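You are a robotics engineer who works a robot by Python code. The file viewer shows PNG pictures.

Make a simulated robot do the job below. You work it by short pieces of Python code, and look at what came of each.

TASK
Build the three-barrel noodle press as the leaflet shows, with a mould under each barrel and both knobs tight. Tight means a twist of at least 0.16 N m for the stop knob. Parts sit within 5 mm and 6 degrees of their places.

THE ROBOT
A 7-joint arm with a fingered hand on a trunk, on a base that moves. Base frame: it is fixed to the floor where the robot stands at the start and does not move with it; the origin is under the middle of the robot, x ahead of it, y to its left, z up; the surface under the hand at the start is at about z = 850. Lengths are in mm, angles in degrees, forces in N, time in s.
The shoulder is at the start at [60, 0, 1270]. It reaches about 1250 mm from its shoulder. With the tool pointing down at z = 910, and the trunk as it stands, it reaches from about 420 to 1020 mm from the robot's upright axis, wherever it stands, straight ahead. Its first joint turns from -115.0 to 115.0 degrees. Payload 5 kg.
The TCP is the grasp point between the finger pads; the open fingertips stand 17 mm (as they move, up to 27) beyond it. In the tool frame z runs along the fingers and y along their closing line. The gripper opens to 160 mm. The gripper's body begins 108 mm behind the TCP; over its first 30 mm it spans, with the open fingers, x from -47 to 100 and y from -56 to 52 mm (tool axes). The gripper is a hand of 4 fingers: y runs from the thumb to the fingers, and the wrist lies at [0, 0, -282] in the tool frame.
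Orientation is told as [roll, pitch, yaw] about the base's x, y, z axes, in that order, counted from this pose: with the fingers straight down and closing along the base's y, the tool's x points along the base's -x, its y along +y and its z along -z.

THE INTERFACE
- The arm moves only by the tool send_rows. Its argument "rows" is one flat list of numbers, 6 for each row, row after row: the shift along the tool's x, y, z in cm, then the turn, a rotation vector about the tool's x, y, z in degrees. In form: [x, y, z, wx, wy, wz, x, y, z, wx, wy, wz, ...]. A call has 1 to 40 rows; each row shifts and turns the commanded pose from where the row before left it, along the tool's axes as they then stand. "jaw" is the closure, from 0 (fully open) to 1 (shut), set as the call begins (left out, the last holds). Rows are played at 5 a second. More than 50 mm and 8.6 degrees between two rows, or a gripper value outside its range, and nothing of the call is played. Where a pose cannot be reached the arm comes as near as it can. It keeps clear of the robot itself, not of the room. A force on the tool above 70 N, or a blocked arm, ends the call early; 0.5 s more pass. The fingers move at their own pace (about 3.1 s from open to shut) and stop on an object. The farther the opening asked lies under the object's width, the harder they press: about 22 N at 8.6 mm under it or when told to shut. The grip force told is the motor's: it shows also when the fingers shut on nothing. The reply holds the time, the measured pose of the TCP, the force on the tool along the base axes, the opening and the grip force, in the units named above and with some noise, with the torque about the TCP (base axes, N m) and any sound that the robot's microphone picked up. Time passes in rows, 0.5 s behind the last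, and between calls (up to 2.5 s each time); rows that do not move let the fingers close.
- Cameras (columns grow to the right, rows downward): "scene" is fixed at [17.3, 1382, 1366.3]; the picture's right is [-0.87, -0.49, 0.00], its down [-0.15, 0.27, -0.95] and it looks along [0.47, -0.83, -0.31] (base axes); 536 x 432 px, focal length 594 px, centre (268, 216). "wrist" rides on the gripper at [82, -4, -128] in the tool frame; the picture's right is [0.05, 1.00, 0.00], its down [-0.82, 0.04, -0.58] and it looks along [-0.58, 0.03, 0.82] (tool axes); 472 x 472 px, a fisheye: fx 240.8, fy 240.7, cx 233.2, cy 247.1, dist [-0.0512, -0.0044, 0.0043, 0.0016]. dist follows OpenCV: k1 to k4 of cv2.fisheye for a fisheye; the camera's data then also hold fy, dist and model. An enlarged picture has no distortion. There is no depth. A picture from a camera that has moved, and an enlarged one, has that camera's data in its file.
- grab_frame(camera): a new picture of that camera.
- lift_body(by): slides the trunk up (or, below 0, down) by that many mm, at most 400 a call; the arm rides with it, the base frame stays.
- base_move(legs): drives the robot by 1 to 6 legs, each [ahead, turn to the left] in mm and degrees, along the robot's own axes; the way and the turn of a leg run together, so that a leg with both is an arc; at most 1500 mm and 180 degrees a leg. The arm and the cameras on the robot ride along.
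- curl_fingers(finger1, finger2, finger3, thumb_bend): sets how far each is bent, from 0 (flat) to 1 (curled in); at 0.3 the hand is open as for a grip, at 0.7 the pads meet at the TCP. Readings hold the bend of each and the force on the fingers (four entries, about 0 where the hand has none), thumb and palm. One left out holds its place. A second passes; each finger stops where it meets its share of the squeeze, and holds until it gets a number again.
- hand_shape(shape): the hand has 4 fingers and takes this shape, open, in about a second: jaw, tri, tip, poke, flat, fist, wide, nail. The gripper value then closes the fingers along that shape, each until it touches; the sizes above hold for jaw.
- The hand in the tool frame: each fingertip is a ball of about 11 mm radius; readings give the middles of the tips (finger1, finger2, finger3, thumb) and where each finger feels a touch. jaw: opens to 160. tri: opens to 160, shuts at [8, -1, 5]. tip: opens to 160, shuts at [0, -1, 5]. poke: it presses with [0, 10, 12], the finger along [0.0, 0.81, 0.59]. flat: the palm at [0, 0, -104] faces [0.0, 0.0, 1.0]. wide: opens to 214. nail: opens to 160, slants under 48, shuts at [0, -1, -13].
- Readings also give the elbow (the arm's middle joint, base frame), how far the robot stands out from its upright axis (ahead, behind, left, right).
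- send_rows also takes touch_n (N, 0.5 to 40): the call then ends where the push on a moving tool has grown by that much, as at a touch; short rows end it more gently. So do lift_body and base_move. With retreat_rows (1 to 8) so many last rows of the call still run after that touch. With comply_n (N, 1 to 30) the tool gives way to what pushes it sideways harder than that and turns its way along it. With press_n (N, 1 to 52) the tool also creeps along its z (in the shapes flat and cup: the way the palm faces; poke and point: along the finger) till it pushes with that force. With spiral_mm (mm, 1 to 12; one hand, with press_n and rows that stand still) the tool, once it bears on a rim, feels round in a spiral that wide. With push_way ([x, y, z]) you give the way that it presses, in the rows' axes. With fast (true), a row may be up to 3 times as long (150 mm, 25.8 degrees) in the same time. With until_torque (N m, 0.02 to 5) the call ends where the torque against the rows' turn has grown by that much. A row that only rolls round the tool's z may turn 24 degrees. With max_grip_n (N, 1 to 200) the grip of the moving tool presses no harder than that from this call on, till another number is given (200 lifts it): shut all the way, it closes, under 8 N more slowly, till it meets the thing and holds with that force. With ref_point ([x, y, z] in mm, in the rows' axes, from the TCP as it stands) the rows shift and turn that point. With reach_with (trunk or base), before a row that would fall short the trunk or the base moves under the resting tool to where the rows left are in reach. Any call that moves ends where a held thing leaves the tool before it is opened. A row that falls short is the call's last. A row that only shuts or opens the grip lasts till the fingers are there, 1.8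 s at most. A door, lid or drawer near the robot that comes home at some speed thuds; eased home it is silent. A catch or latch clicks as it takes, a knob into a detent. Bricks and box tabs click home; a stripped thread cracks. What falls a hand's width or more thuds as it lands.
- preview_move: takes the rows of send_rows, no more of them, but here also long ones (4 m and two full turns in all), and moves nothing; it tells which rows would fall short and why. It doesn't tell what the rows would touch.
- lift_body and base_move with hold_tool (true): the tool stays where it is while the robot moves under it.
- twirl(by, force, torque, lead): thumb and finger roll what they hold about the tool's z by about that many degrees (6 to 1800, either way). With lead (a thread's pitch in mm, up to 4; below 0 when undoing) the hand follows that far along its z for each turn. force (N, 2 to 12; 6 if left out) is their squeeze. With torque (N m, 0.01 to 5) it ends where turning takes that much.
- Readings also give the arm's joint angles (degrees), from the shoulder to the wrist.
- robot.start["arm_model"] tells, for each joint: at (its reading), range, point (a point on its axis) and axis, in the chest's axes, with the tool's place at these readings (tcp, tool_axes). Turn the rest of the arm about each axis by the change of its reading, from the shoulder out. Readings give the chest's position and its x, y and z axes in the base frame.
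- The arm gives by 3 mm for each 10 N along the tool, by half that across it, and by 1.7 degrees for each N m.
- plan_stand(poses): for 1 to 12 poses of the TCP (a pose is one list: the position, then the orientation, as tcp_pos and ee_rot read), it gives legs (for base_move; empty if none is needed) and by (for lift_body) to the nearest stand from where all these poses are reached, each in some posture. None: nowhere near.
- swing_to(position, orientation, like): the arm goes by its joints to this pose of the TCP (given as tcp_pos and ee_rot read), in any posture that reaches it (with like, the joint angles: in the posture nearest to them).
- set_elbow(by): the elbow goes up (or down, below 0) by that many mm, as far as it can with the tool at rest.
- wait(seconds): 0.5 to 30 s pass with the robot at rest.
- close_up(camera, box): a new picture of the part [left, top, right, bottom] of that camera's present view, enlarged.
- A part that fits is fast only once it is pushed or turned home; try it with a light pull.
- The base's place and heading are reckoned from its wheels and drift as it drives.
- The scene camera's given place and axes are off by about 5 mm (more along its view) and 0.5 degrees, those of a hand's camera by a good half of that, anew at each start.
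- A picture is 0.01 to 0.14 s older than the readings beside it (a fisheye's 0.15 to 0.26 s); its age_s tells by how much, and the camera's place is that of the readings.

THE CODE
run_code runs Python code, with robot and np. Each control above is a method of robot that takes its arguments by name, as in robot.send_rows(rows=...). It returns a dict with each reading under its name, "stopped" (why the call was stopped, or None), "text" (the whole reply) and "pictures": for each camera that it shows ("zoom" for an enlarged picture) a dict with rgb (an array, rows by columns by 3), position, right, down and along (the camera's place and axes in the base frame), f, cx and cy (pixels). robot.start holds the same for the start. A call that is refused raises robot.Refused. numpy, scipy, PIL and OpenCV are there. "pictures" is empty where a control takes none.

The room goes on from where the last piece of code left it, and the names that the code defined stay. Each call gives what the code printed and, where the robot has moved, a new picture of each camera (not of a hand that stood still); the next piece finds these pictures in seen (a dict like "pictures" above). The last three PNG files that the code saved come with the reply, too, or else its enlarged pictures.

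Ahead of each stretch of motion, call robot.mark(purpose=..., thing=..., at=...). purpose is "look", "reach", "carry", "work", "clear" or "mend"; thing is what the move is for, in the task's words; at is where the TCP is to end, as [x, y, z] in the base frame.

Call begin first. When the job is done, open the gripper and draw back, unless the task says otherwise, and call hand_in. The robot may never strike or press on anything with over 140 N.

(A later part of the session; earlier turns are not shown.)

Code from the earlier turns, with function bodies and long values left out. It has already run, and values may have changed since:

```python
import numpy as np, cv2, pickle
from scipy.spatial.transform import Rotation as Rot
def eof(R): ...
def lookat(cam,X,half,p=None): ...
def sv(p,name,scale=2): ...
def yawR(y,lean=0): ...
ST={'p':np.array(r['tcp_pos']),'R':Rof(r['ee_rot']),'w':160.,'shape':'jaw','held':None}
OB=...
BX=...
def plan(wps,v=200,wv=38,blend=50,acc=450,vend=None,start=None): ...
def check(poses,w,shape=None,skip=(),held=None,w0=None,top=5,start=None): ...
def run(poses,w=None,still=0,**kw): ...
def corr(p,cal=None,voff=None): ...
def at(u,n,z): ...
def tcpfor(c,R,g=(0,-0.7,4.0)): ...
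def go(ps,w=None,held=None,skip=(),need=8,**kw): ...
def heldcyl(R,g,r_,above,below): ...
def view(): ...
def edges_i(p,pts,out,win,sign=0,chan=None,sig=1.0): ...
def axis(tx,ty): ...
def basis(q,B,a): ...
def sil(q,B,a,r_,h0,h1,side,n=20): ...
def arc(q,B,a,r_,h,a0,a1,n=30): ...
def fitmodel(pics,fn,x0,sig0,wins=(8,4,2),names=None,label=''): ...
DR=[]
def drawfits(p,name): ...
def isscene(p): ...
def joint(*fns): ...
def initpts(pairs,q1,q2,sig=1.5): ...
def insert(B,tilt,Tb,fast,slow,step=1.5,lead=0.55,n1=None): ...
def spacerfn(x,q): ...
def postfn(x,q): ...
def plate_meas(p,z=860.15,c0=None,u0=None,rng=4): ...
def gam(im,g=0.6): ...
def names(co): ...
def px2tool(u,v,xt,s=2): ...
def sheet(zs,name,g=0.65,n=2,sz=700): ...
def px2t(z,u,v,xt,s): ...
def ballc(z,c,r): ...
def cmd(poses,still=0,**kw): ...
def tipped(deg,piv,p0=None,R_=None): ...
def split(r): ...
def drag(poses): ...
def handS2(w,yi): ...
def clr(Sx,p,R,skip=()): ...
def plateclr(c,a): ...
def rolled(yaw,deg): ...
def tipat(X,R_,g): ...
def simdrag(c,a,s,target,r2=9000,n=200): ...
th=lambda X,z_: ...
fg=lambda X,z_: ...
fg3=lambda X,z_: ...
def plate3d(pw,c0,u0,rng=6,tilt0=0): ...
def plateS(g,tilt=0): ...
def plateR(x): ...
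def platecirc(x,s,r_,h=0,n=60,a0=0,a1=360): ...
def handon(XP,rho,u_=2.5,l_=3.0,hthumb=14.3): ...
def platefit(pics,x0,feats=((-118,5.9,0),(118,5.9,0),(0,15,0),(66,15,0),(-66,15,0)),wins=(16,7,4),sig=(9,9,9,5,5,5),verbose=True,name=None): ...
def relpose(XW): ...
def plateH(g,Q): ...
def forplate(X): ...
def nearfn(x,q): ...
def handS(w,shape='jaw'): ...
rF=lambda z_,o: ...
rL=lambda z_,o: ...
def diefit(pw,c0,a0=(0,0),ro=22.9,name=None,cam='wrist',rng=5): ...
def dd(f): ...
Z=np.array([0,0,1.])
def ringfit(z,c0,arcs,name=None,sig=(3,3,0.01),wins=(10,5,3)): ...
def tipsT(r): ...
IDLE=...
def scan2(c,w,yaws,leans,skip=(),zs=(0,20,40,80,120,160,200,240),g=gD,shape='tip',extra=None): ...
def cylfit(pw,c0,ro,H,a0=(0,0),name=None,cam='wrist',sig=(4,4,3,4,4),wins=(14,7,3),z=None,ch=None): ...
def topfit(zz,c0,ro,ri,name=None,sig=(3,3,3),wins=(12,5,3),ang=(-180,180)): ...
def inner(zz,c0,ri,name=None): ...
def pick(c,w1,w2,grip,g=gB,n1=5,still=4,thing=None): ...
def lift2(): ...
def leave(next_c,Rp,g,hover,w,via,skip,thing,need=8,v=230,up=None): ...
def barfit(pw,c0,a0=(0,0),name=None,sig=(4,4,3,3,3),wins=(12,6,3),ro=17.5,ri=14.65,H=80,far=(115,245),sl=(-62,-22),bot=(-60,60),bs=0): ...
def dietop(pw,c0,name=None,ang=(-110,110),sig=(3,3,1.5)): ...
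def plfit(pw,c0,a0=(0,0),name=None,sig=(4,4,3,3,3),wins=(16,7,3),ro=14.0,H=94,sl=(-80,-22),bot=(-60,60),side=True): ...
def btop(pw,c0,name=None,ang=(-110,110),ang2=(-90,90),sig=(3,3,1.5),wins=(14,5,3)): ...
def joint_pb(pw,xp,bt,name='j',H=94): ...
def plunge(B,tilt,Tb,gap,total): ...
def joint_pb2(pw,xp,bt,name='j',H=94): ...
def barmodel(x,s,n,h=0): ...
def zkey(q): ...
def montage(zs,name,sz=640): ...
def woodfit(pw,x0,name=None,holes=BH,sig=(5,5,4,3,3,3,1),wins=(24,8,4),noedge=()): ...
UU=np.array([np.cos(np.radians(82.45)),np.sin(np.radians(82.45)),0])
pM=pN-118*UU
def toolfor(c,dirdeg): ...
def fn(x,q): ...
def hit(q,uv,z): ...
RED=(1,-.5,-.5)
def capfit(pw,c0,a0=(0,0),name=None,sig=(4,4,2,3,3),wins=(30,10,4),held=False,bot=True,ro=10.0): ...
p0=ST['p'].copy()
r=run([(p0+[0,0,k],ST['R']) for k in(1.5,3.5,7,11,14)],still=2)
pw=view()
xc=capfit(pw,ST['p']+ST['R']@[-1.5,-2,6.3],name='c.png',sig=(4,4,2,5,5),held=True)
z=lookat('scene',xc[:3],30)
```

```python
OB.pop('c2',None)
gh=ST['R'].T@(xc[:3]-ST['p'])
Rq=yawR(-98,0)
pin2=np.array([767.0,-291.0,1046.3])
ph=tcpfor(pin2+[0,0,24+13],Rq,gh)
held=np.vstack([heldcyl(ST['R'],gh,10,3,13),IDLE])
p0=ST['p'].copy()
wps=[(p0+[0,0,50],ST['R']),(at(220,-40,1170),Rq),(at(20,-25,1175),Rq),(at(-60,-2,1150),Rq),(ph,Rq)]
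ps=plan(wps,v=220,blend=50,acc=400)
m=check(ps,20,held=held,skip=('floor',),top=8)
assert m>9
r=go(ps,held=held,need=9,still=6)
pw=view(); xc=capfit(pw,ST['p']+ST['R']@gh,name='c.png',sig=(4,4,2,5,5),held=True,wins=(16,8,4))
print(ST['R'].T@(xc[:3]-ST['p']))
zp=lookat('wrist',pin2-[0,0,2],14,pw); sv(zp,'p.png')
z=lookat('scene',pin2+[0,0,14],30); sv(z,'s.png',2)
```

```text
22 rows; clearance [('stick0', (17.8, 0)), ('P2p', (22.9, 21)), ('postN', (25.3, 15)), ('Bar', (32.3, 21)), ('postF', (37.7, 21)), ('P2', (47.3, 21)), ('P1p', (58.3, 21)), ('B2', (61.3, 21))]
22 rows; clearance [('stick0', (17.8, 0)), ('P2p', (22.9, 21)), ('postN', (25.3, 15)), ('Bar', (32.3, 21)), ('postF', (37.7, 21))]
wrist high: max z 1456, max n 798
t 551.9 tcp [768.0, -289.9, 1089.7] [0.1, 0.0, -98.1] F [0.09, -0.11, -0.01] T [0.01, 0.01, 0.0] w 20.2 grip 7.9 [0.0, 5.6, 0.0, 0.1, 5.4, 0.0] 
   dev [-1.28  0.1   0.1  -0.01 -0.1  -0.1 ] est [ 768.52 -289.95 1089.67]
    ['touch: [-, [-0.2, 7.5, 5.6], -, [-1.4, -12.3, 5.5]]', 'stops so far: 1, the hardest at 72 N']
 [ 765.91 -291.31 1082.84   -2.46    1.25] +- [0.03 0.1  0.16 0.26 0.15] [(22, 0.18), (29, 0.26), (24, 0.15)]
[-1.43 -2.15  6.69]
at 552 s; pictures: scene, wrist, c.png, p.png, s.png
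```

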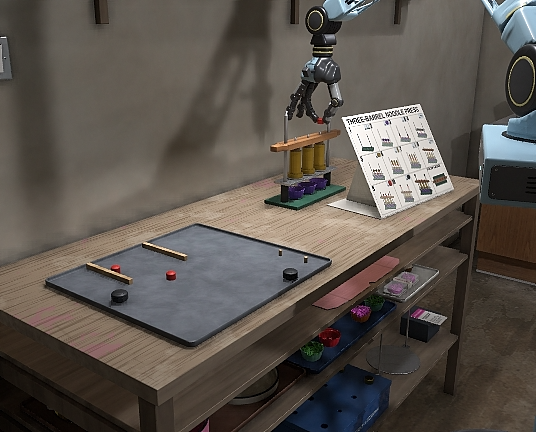

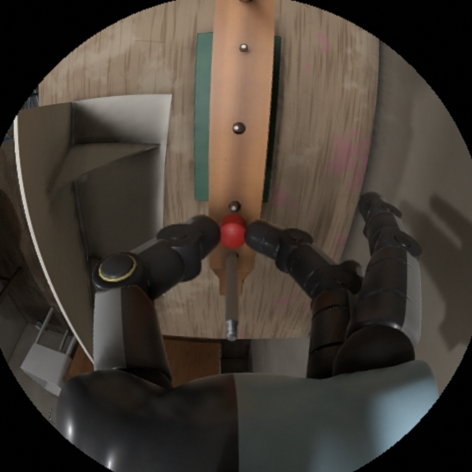

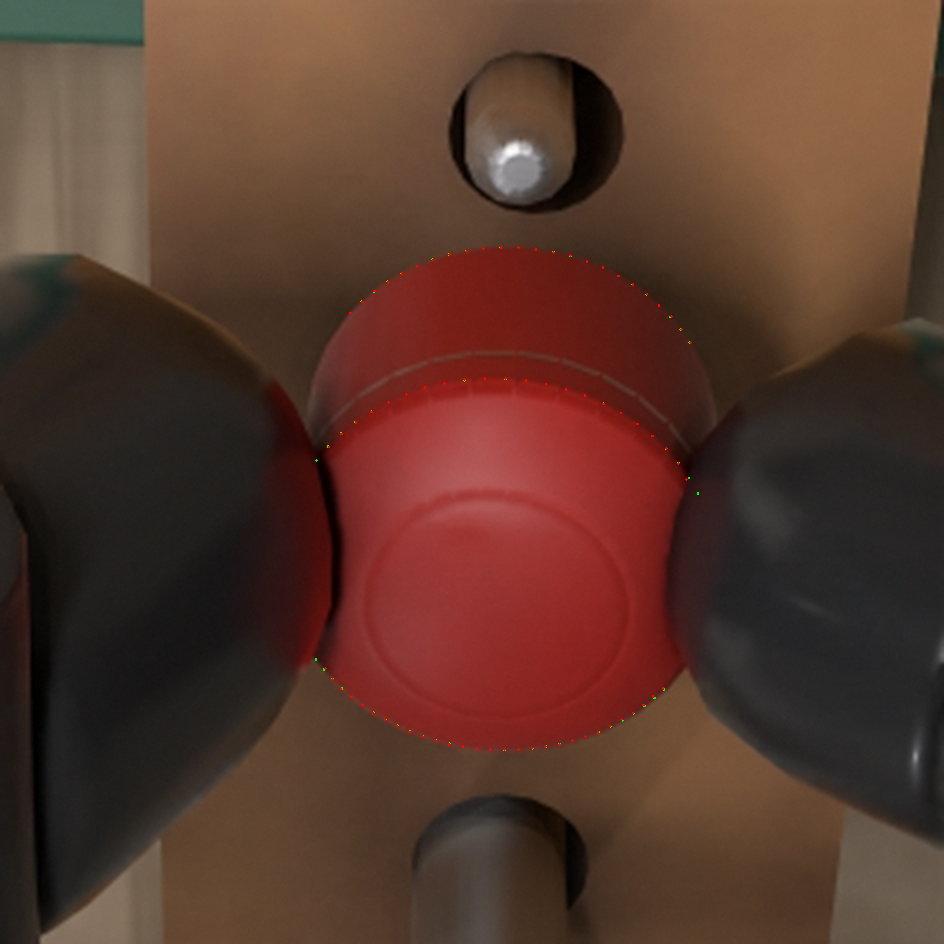

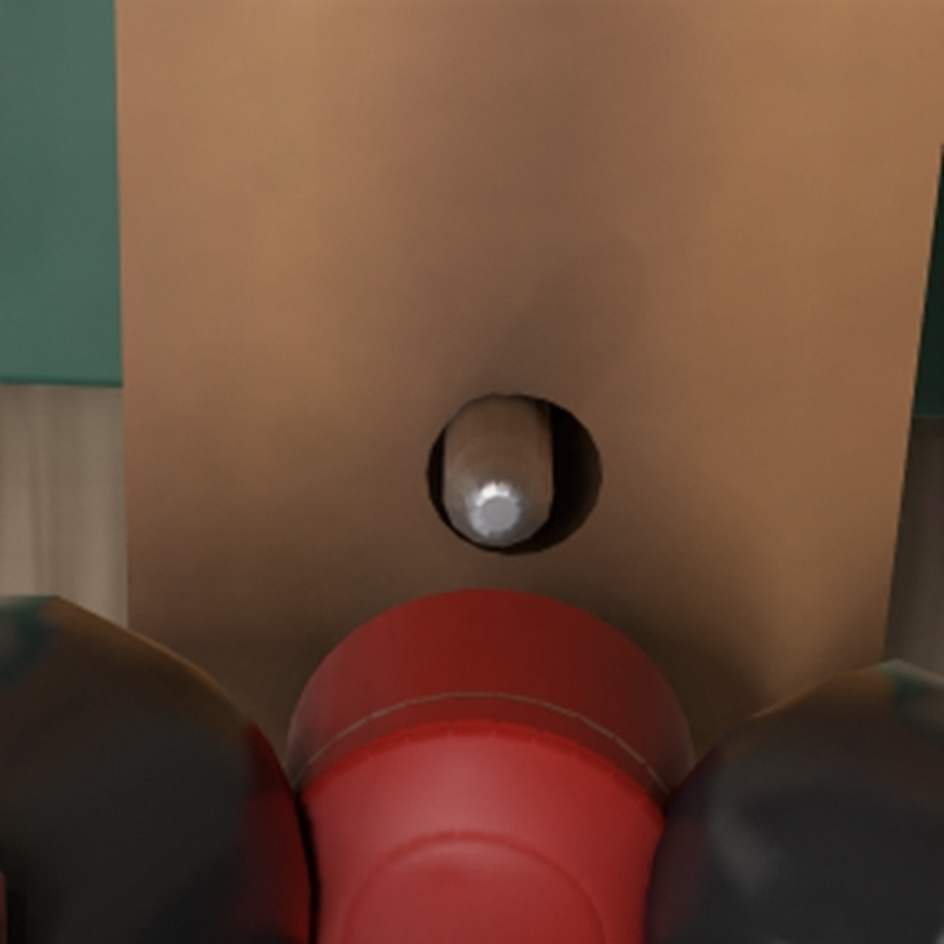

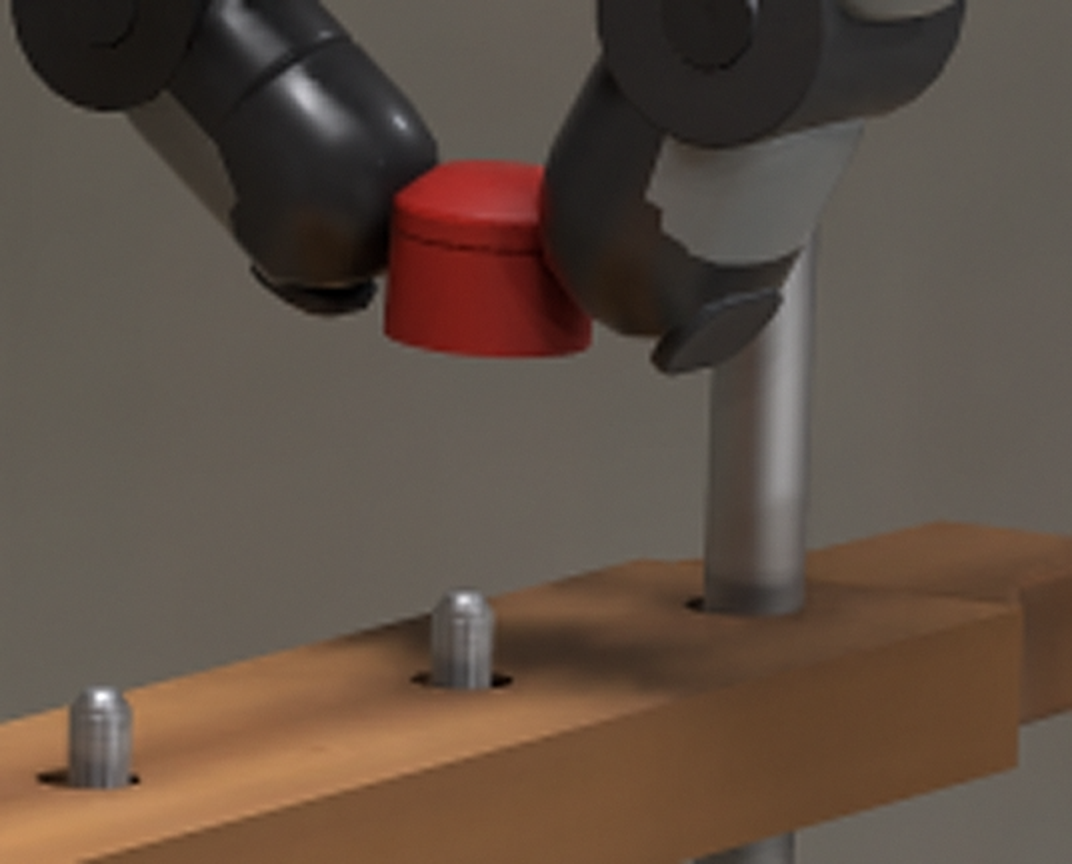

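```python
def cap_pin(pw,xc,pin0,name='j',ro=10.0):
    zs_=lookat('scene',(np.array(pin0)+xc[:3])/2-[0,0,2],32)
    z1=lookat('wrist',xc[:3]-[0,0,4],19,pw); z2=lookat('wrist',np.array(pin0)-[0,0,2],10,pw)
    qs=corr(zs_); e1=np.array(qs['right']);e2=np.array(qs['down'])
    ks=[zkey(corr(z)) for z in(z1,z2,zs_)]
    def fn(x,q):
        a=axis(x[3],x[4]);P=x[:3];T_=x[5:8];i=ks.index(zkey(q))
        if i==0: return [(arc(q,P,a,ro,0,-50,50,24),-1,RED),(arc(q,P,a,ro,0,130,230,30),-1,RED),(arc(q,P,a,ro,-13,-55,55,24),-1,RED)]
        if i==1: return [(arc(q,T_,Z,x[10],0,-180,180,24),0,None),(sil(q,T_,Z,3,-8.5,-3.5,1,8),0,None),(sil(q,T_,Z,3,-8.5,-3.5,-1,8),0,None)]
        o=x[8]*e1+x[9]*e2; P=P+o;T_=T_+o
        return [(arc(q,P,a,ro,-13,-75,75,24),-1,RED),(sil(q,P,a,ro,-12.5,-8,sgn_,8),-1,RED),(sil(q,T_,Z,3,-7.5,-3.5,1,8),0,None),(sil(q,T_,Z,3,-7.5,-3.5,-1,8),0,None),(arc(q,T_,Z,x[10],0,140,220,6),0,None)]
    DR.clear(); x_=fitmodel([z1,z2,zs_],fn,[*xc,*pin0,0,0,1.15],(2,2,1.5,2,2,3,3,2,3,3,.2),wins=(9,6,4,3))
    montage([z1,z2,zs_],name+'.png')
    B=x_[:3]-13*axis(*x_[3:5]); print('cap bottom',B,'pin',x_[5:8],'need',x_[5:8]-B)
    return x_,B
sgn_=-1
pin0=hit(corr(zp),(248,255.5),1046.3); print(pin0)
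xj,B=cap_pin(pw,xc,pin0)
```

```text
[ 767.13 -289.09 1046.3 ]
 [ 765.91 -291.28 1082.9    -2.52    1.27  767.21 -289.53 1045.04    0.36   -0.84    1.33] +- [0.03 0.09 0.16 0.22 0.14 0.03 0.11 0.19 0.07 0.15 0.04] [(24, 0.16), (30, 0.23), (24, 0.13), (19, 0.9), (8, 0.15), (8, 0.27), (24, 0.2), (8, 0.2), (8, 1.12), (8, 0.2), (6, 0.46)]
cap bottom [ 766.48 -291.56 1069.92] pin [ 767.21 -289.53 1045.04] need [  0.72   2.03 -24.88]
at 552 s; pictures: t_.png, j.png
```

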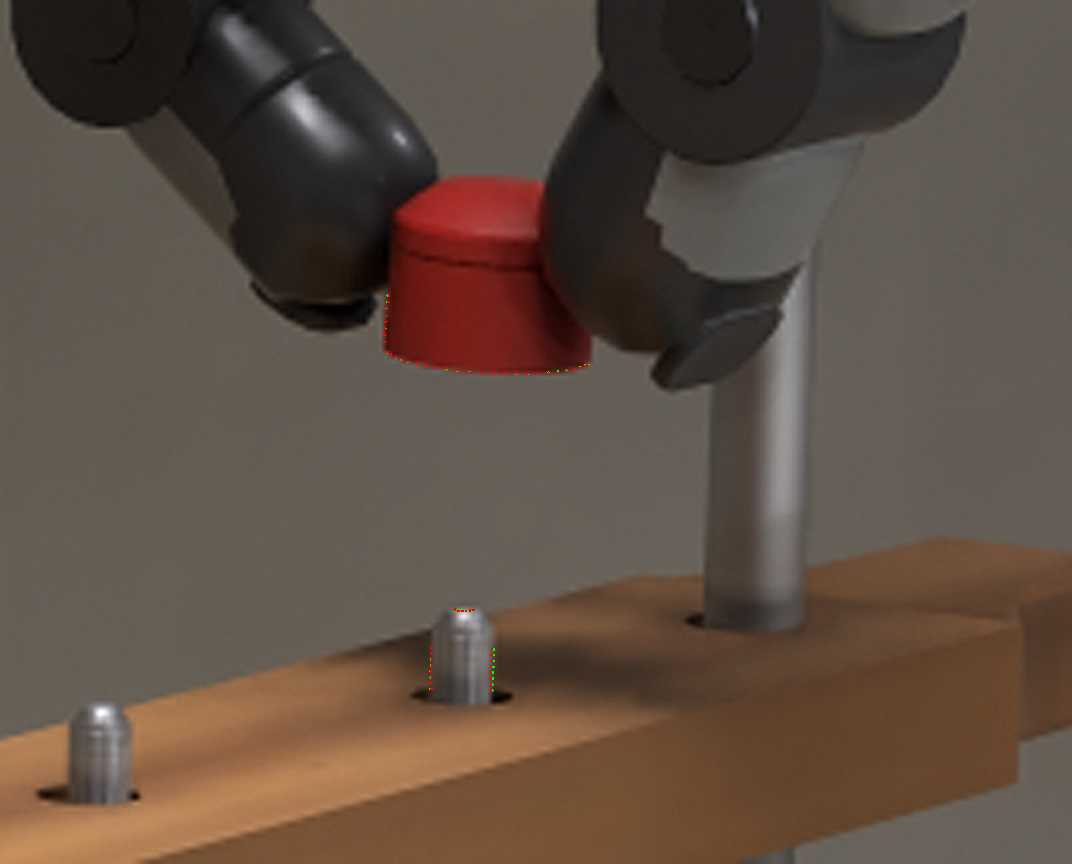

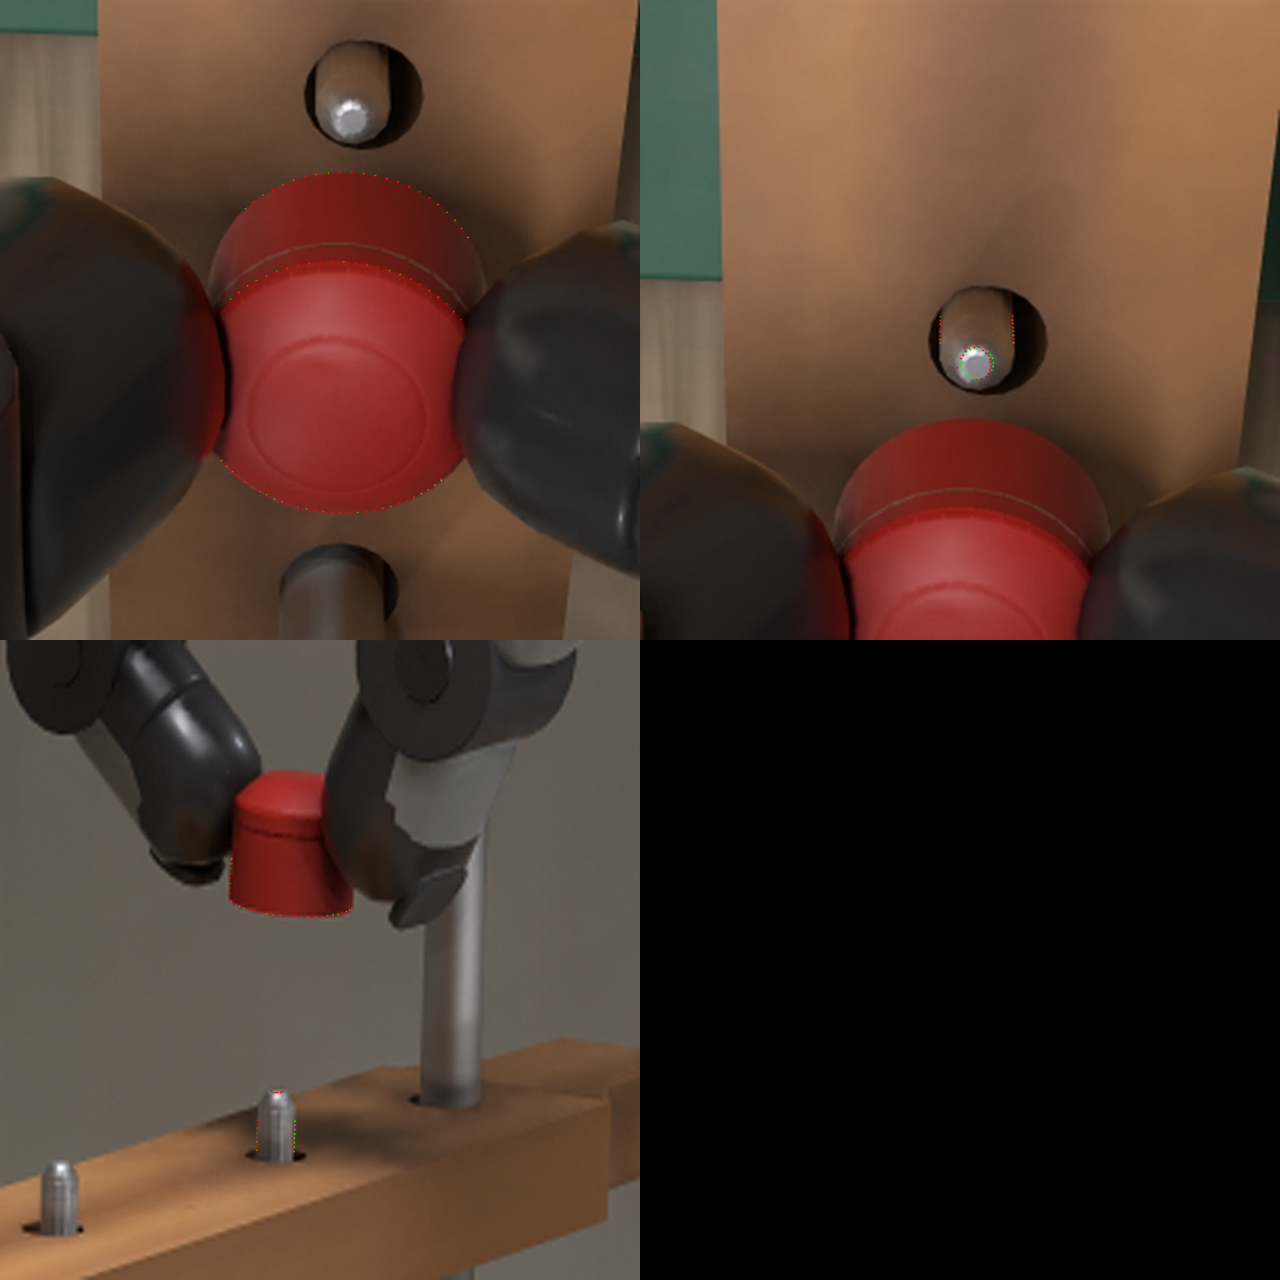

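```python
ps=insert(B,xj[3:5],xj[5:7]+[0,0.1],21.5,13,step=1.0,n1=5,lead=0.6)
r=run(ps,touch_n=3); print(r['stopped']); print([l for l in r['text'].split('\n') if 'sound' in l or 'click' in l or 'hear' in l])
pw=view(); xc=capfit(pw,ST['p']+ST['R']@gh,name='c.png',sig=(4,4,2,5,5),held=True,wins=(16,8,4))
print(ST['R'].T@(xc[:3]-ST['p']))
z=lookat('scene',pin2+[0,0,0],30); sv(z,'s.png',2)
```

```text
t 556.1 tcp [768.4, -290.0, 1055.9] [-2.4, 0.8, -98.2] F [0.3, 1.0, -0.2] T [0.0, 0.0, 0.0] w 20.3 grip 8.0 [0.0, 5.9, 0.1, 0.0, 5.6, 0.1] STOP: stopped in row 18: the force on the tool changed by as much as was asked; the commanded po
   dev [-1.41 -1.5   0.94 -0.16 -0.16 -0.11] est [ 769.27 -289.06 1055.99]
    ['touch: [-, [-0.5, 7.6, 4.9], -, [-1.0, -13.0, 5.6]]', 'heard: snap', 'stops so far: 1, the hardest at 72 N']
stopped in row 18: the force on the tool changed by as much as was asked; the commanded pose now lies on the row's line, as far along as the tool got
['heard: snap']
 [ 766.68 -290.28 1048.77   -0.03    0.74] +- [0.03 0.09 0.16 0.25 0.15] [(22, 0.23), (29, 0.15), (24, 0.15)]
[-1.62 -2.22  6.95]
at 556 s; pictures: scene, wrist, c.png, s.png
```

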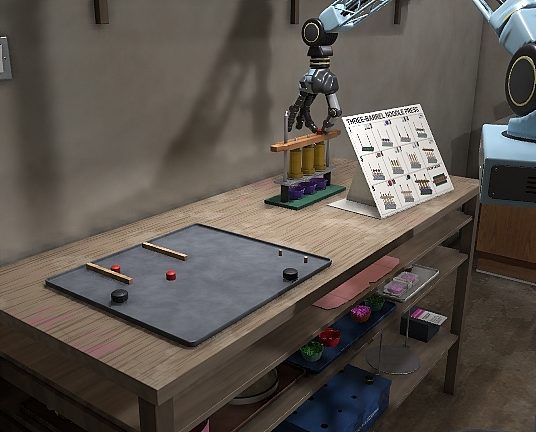

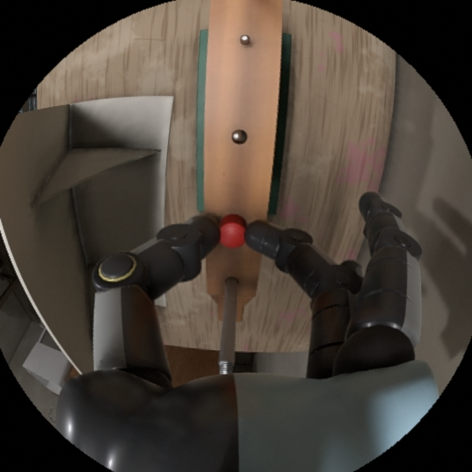

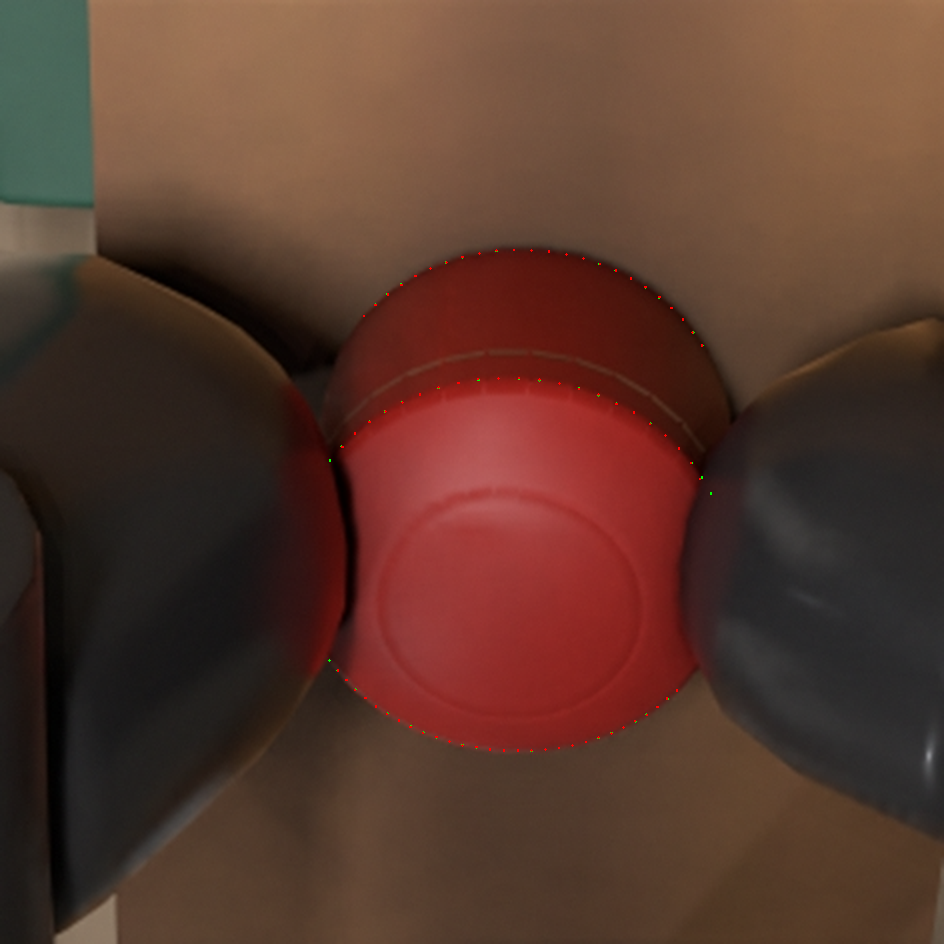

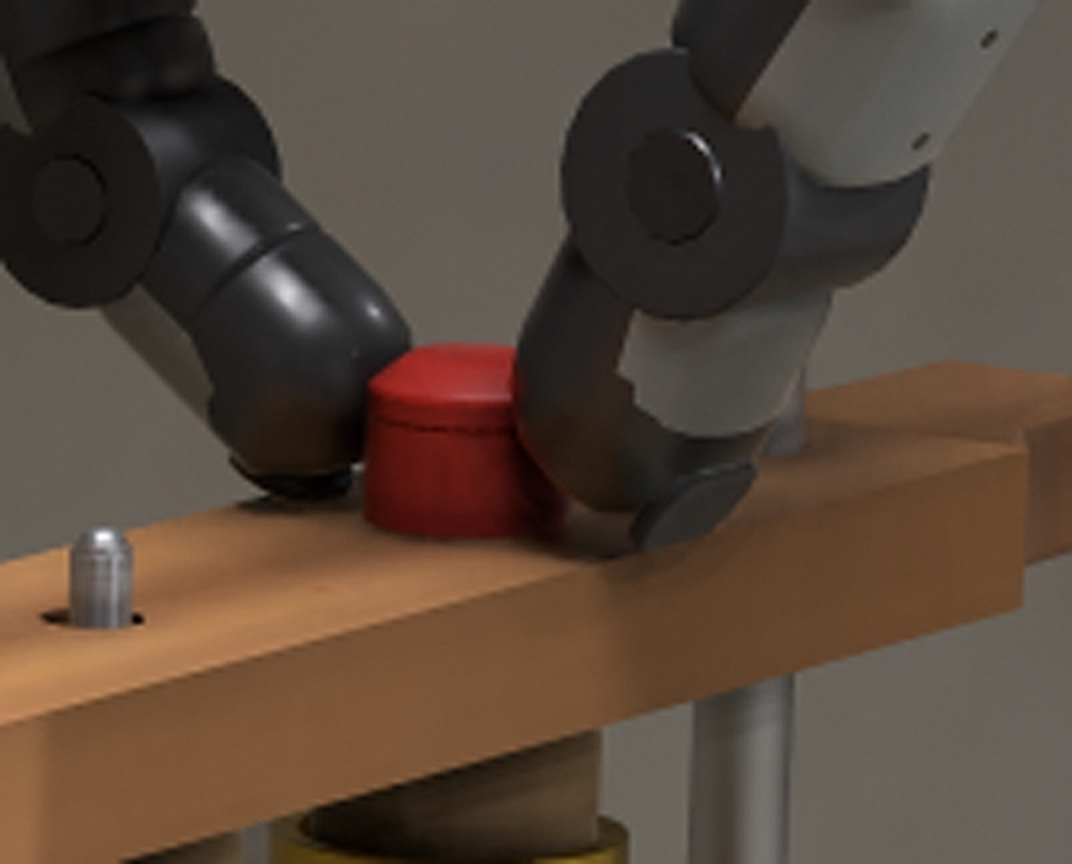

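```python
p0=ST['p'].copy()
z0=lookat('scene',pin2+[0,0,-16],30)
robot.mark(purpose='work',thing='cap',at=p0.tolist())
r=run([(p0+[0,0,1.1],ST['R']),(p0+[0,0,2.2],ST['R'])],still=3)
z=lookat('scene',pin2+[0,0,-16],30); sheet([z0,z],'s.png',g=0.9)
pw=view(); xc=capfit(pw,ST['p']+ST['R']@gh,sig=(4,4,2,5,5),held=True,wins=(16,8,4)); print(ST['R'].T@(xc[:3]-ST['p']))
```

```text
t 557.2 tcp [770.0, -289.7, 1059.1] [-2.4, 0.8, -98.2] F [0.12, 0.01, -1.19] T [0.0, 0.02, 0.02] w 20.3 grip 8.1 [0.1, 5.5, 0.0, 0.0, 5.2, 0.0] 
   dev [ 0.63 -0.57  1.26 -0.01  0.06 -0.03] est [ 769.39 -289.15 1057.92]
    ['touch: [-, [-0.6, 7.7, 5.0], -, [-0.7, -12.1, 6.2]]', 'stops so far: 1, the hardest at 72 N']
 [ 766.4  -290.27 1050.97   -0.15    1.17] +- [0.03 0.09 0.16 0.26 0.15] [(22, 0.24), (29, 0.13), (24, 0.17)]
[-1.62 -2.26  7.17]
at 557 s; pictures: scene, wrist, s.png
```

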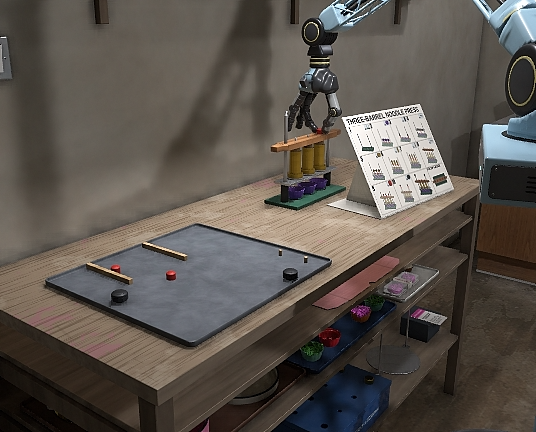

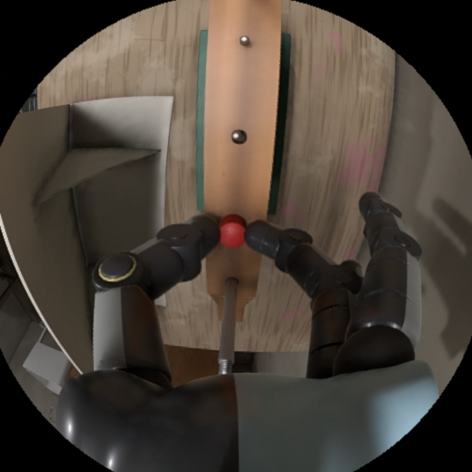

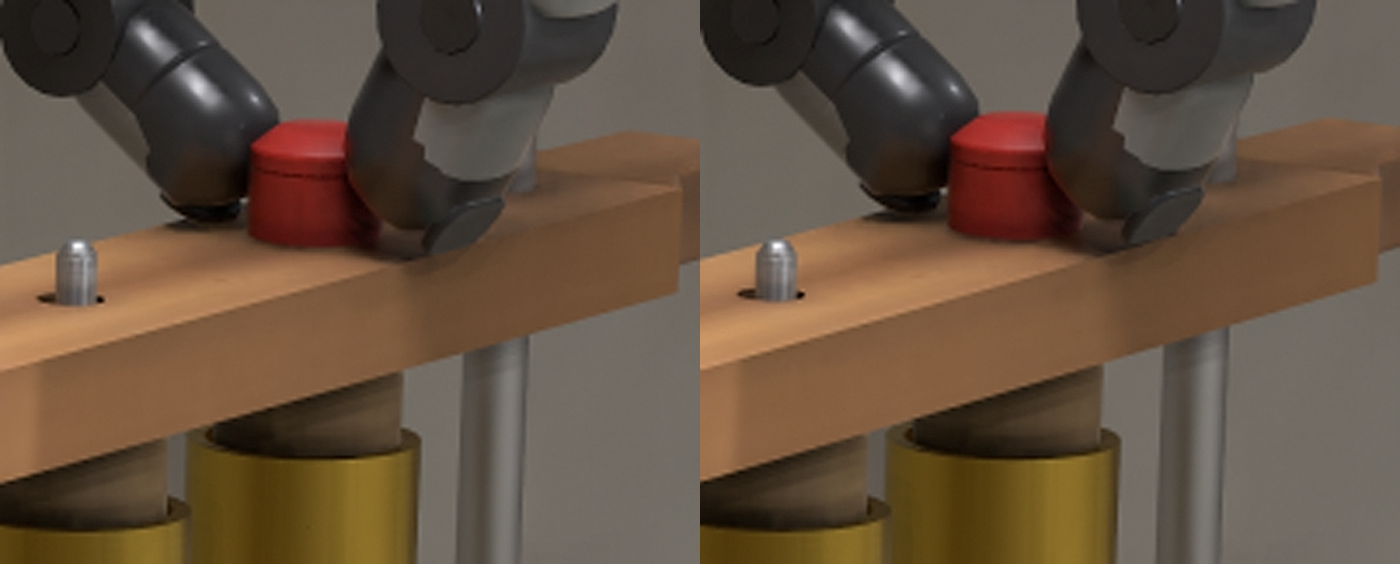

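```python
OB['C2']=(767.0,-290.0,10,1037,1053)
r=run([(ST['p']-[0,0,1.1],ST['R']),(ST['p']-[0,0,2.1],ST['R'])])
Rc=yawR(-98,0); cc=np.array([871.5,514.5,868.0])
gC=np.array([0,-1.5,5.6])
p0=ST['p'].copy(); Rn=ST['R']
r=leave(cc,Rc,gC,26,33,[(p0+[0,0,50],Rn),(at(-45,-15,1170),Rc),(at(200,-15,1165),Rc)],('Bar','C2','P2p'),'cap')
pw=view(); xc=capfit(pw,cc-[0,0,.5],name='c.png',sig=(4,4,2,.2,.2))
zst=lookat('wrist',cc+[3,22,0],40,pw); sv(zst,'st.png')
z=lookat('scene',at(0,0,1030),100); sv(z,'s.png',1)
```

```text
t 557.9 tcp [769.2, -289.5, 1057.2] [-2.3, 0.8, -98.2] F [0.8, -0.2, -0.3] T [0.02, 0.03, 0.0] w 20.3 grip 7.8 [0.1, 5.6, 0.1, 0.0, 5.5, 0.0] 
   dev [ 0.06 -0.37  1.23 -0.01 -0.03  0.01] est [ 769.14 -289.14 1056.02]
    ['touch: [-, [-0.8, 8.1, 4.9], -, [-1.9, -12.0, 5.2]]', 'stops so far: 1, the hardest at 72 N']
27 rows; clearance [('c3', (16.9, 26)), ('P2', (17.9, 0)), ('postN', (19.5, 9)), ('stick1', (20.5, 26)), ('postF', (29.9, 0))]
wrist high: max z 1451, max n 799
t 565.3 tcp [870.8, 515.1, 901.2] [-0.2, 0.0, -98.0] F [0.04, -0.09, -0.1] T [-0.02, -0.01, 0.0] w 33.5 grip 0.0 [0.1, 0.0, 0.0, 0.0, 0.1, 0.0] 
   dev [-2.19  0.81  1.6   0.03  0.2  -0.  ] est [871.64 514.75 900.59]
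    ['stops so far: 1, the hardest at 72 N']
 [871.2  513.91 865.41  -0.11   0.1 ] +- [0.03 0.11 0.22 0.17 0.15] [(20, 0.54), (30, 0.11), (24, 0.16)]
at 565 s; pictures: scene, wrist, c.png, st.png, s.png
```

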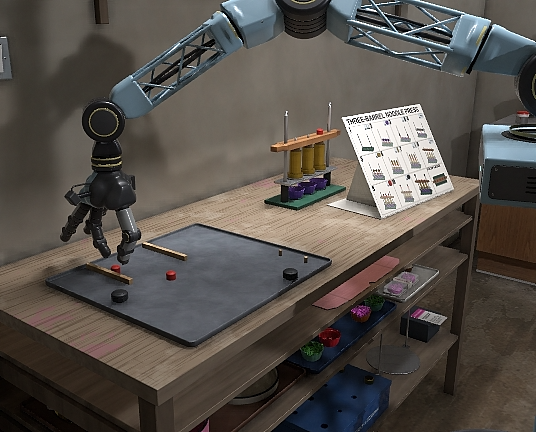

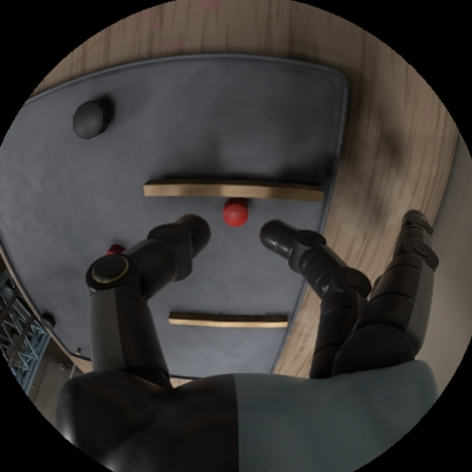

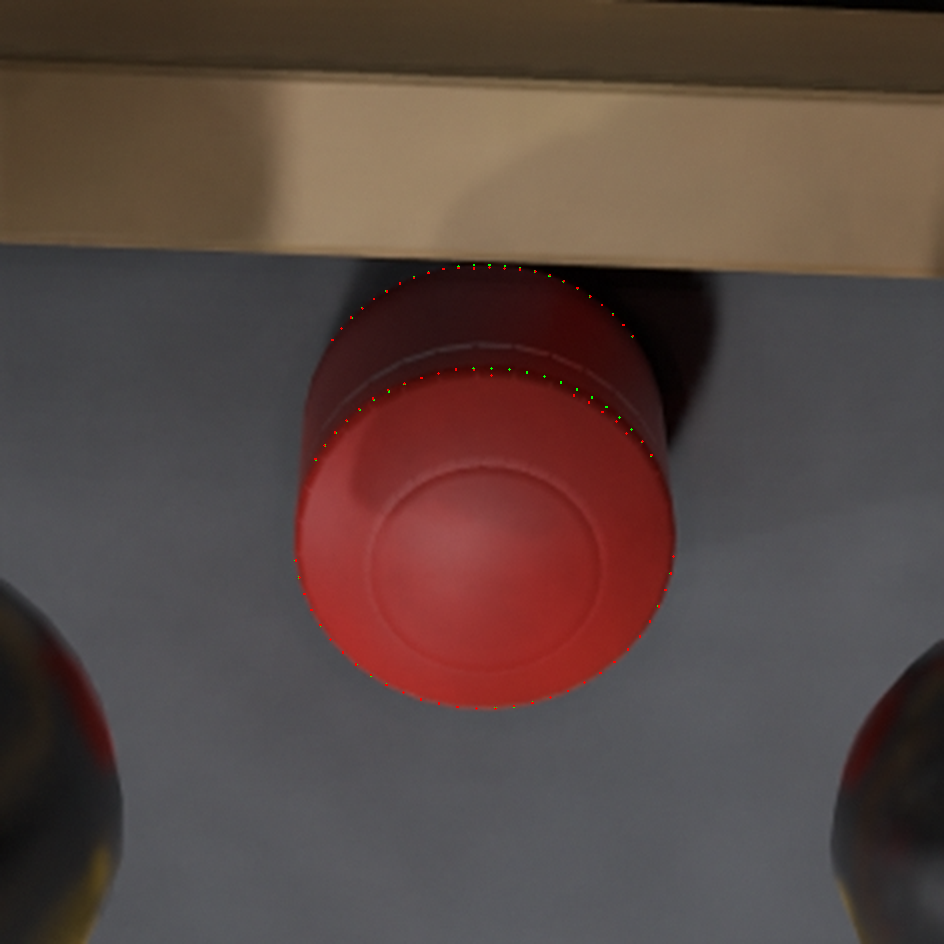

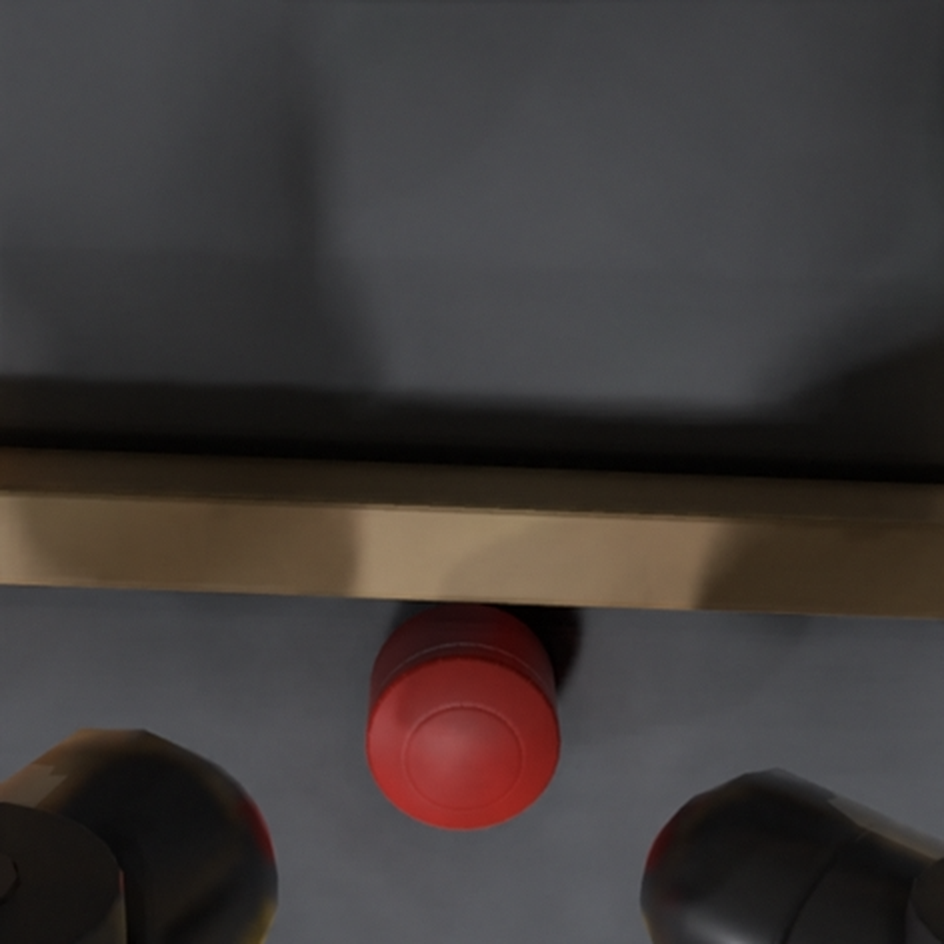

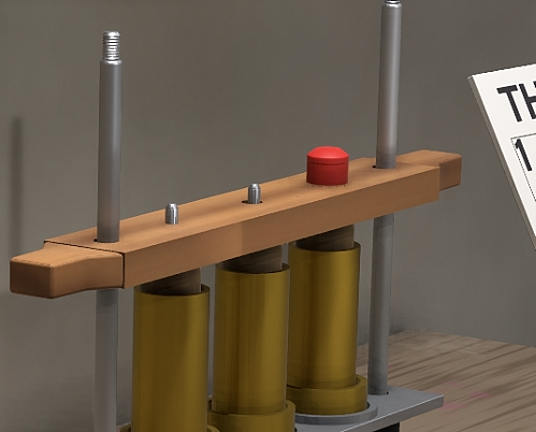

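```python
def pickcap(xc,gx=-0.8):
    pt=tcpfor(xc[:3],ST['R'],[gx,-1.6,6.9]); p0=ST['p'].copy(); d=pt-p0; print(d)
    fr=np.array([.14,.32,.5,.68,.82,.92,.97,1.0])
    ps=[(p0+np.r_[d[:2]*min(1,(k+1)/3),d[2]*f],ST['R']) for k,f in enumerate(fr)]
    r=run(ps,touch_n=4)
    assert abs(ST['p'][2]-pt[2])<2.5
    r=run([],w=8,still=5,max_grip_n=8)
    pw=view(); x_=capfit(pw,xc[:3],name='c.png',sig=(4,4,2,3,3),held=True,wins=(24,8,4))
    print(ST['R'].T@(x_[:3]-ST['p']),r['fingertips'])
    return x_
xc=pickcap(xc)
z=lookat('scene',xc[:3],40); sv(z,'s.png',1)
```

```text
[  1.67  -0.41 -28.17]
t 567.3 tcp [871.7, 514.2, 874.0] [-0.2, 0.0, -98.0] F [-0.6, 0.1, -0.6] T [-0.01, 0.0, -0.03] w 33.5 grip 0.1 [0.1, 0.0, 0.0, 0.0, 0.0, 0.0] 
   dev [-1.2  -0.27  1.69 -0.02  0.11 -0.02] est [872.54 514.41 872.8 ]
    ['stops so far: 1, the hardest at 72 N']
t 569.2 tcp [871.8, 514.2, 874.1] [-0.2, 0.0, -98.0] F [0.06, 0.03, -0.15] T [0.0, -0.01, 0.0] w 18.4 grip 8.2 [0.1, 6.3, 0.0, 0.0, 6.1, 0.1] 
   dev [-0.74 -0.21  1.3  -0.02  0.08 -0.02] est [872.51 514.4  872.85]
    ['touch: [-, [0.0, 8.6, 6.0], -, [-0.2, -11.6, 5.5]]', 'stops so far: 1, the hardest at 72 N']
 [871.28 514.44 866.46  -4.15  -0.6 ] +- [0.04 0.11 0.18 0.32 0.22] [(19, 0.67), (30, 0.15), (19, 0.39)]
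[-0.47 -1.17  6.51] [[29.9, 96.4, 3.9], [0.1, 17.1, 4.7], [-30.5, 96.4, 4.4], [-0.3, -20.1, 3.4]]
at 569 s; pictures: scene, wrist, c.png, s.png
```

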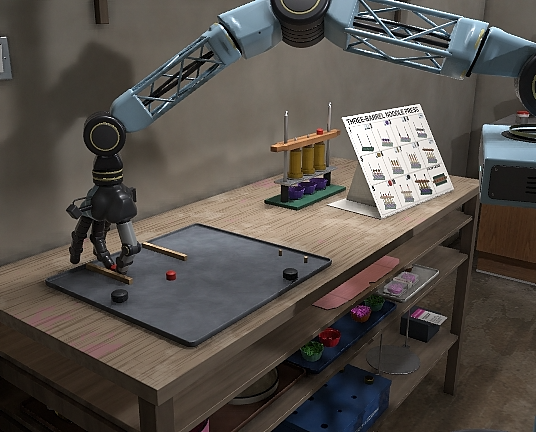

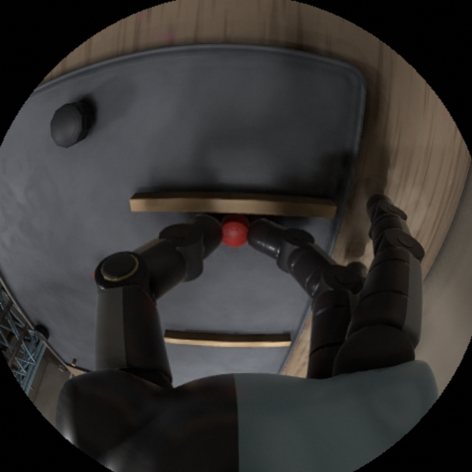

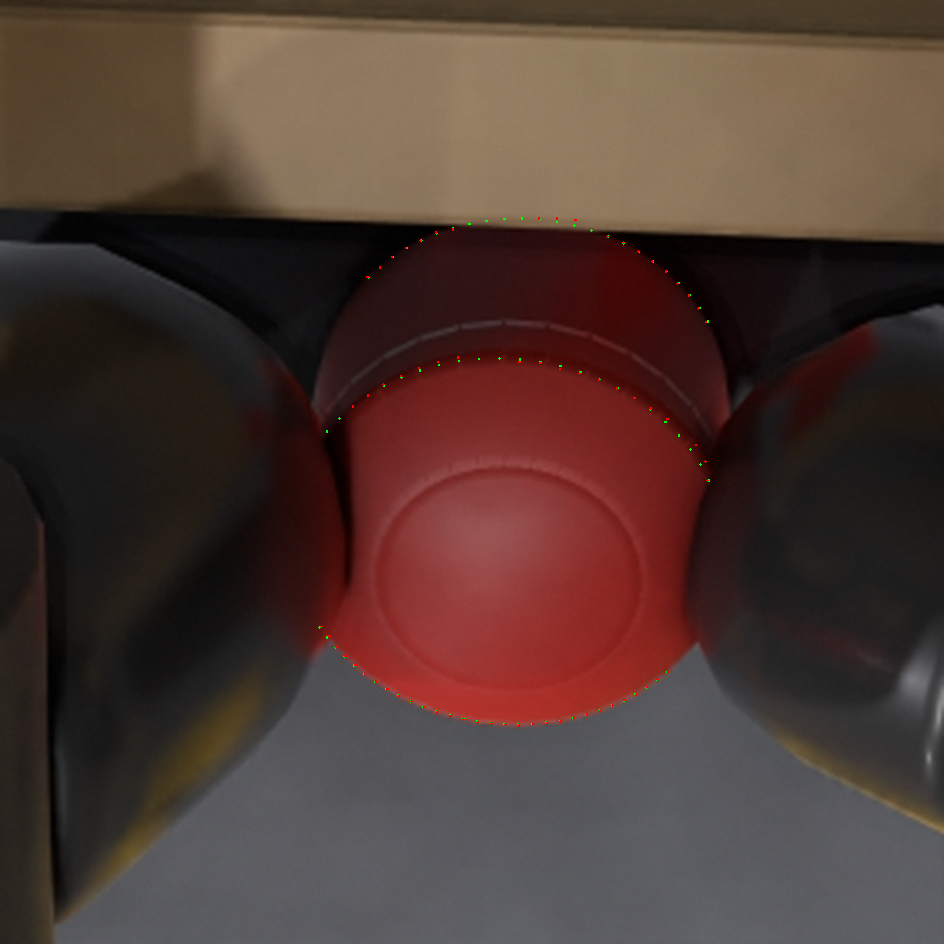

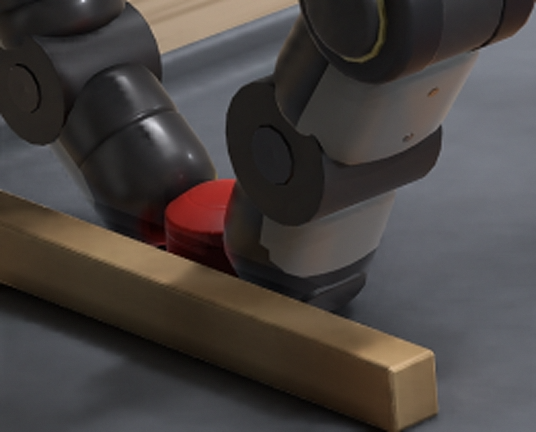

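```python
OB.pop('c3',None)
gh=ST['R'].T@(xc[:3]-ST['p'])
def carrycap(pin,via,tilt0):
    global gh
    a=axis(*tilt0); rv=np.cross(a,[0,0,1]); Rq=Rot.from_rotvec(rv).as_matrix()@ST['R']
    Rq=Rot.from_euler('z',-98-eof(ST['R'])[2],degrees=True).as_matrix()@Rq
    ph=tcpfor(pin+[0,0,23+13],Rq,gh)
    held=np.vstack([heldcyl(ST['R'],gh,10,3,13),IDLE])
    p0=ST['p'].copy()
    wps=[(p0+[0,0,55],ST['R'])]+[(v_,Rq) for v_ in via]+[(ph,Rq)]
    ps=lift2(); ps+=plan(wps,v=220,blend=50,acc=400,start=ps[-1])
    m=check(ps[2:],20,held=held,skip=('floor',),top=6,start=ps[1]); assert m>8
    robot.mark(purpose='carry',thing='cap',at=(ph-[0,0,33]).tolist())
    r=go(ps,held=held,need=-3,still=6)
    pw=view(); x_=capfit(pw,ST['p']+ST['R']@gh,name='c.png',sig=(4,4,2,5,5),held=True,wins=(16,8,4))
    gh=ST['R'].T@(x_[:3]-ST['p']); print(gh)
    return pw,x_
pin1=np.array([774.6,-225.6,1045.5])
pw,xc=carrycap(pin1,[at(220,-25,1170),at(50,-20,1175),at(3,-2,1150)],xc[3:5]*0.8)
zp=lookat('wrist',pin1-[0,0,2],14,pw); sv(zp,'p.png')
```

```text
23 rows; clearance [('stick1', (5.8, 0)), ('rimB', (15.7, 0)), ('P1p', (21.6, 22)), ('postN', (23.5, 17)), ('Bar', (30.0, 22)), ('P1', (46.0, 22))]
Traceback (most recent call last):
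  File "code238", line 19, in <module>
    pw,xc=carrycap(pin1,[at(220,-25,1170),at(50,-20,1175),at(3,-2,1150)],xc[3:5]*0.8)
          ~~~~~~~~^^^^^^^^^^^^^^^^^^^^^^^^^^^^^^^^^^^^^^^^^^^^^^^^^^^^^^^^^^^^^^^^^^^
  File "code238", line 12, in carrycap
    m=check(ps[2:],20,held=held,skip=('floor',),top=6,start=ps[1]); assert m>8
                                                                           ^^^
AssertionError
at 569 s; pictures: none, as the robot has not moved
```

```python
_s=BX.pop('stick1')
try:
    pw,xc=carrycap(pin1,[at(220,-25,1170),at(50,-20,1175),at(3,-2,1150)],xc[3:5]*0.8)
finally:
    BX['stick1']=_s
zp=lookat('wrist',pin1-[0,0,2],14,pw); sv(zp,'p.png')
```

```text
23 rows; clearance [('rimB', (15.7, 0)), ('P1p', (21.6, 22)), ('postN', (23.5, 17)), ('Bar', (30.0, 22)), ('P1', (46.0, 22)), ('C2', (47.3, 22))]
25 rows; clearance [('rimB', (9.2, 0)), ('P1p', (21.6, 24)), ('postN', (23.5, 19)), ('Bar', (30.0, 24)), ('P1', (46.0, 24))]
wrist high: max z 1455, max n 814
t 575.5 tcp [777.4, -227.5, 1088.7] [-3.3, -0.9, -97.7] F [0.05, 0.08, 0.11] T [-0.01, 0.0, -0.02] w 16.7 grip 8.4 [0.0, 6.7, 0.0, 0.0, 6.6, 0.1] 
   dev [ 1.19 -2.25  0.78 -0.02 -0.04  0.28] est [ 777.04 -226.29 1088.3 ]
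    ['touch: [-, [0.1, 9.4, 6.7], -, [-0.1, -10.6, 4.7]]', 'stops so far: 1, the hardest at 72 N']
 [ 776.53 -227.13 1081.44    4.65    1.26] +- [0.04 0.1  0.17 0.27 0.15] [(23, 0.25), (30, 0.37), (24, 0.17)]
[-0.23 -0.18  6.95]
at 576 s; pictures: scene, wrist, c.png, p.png
```

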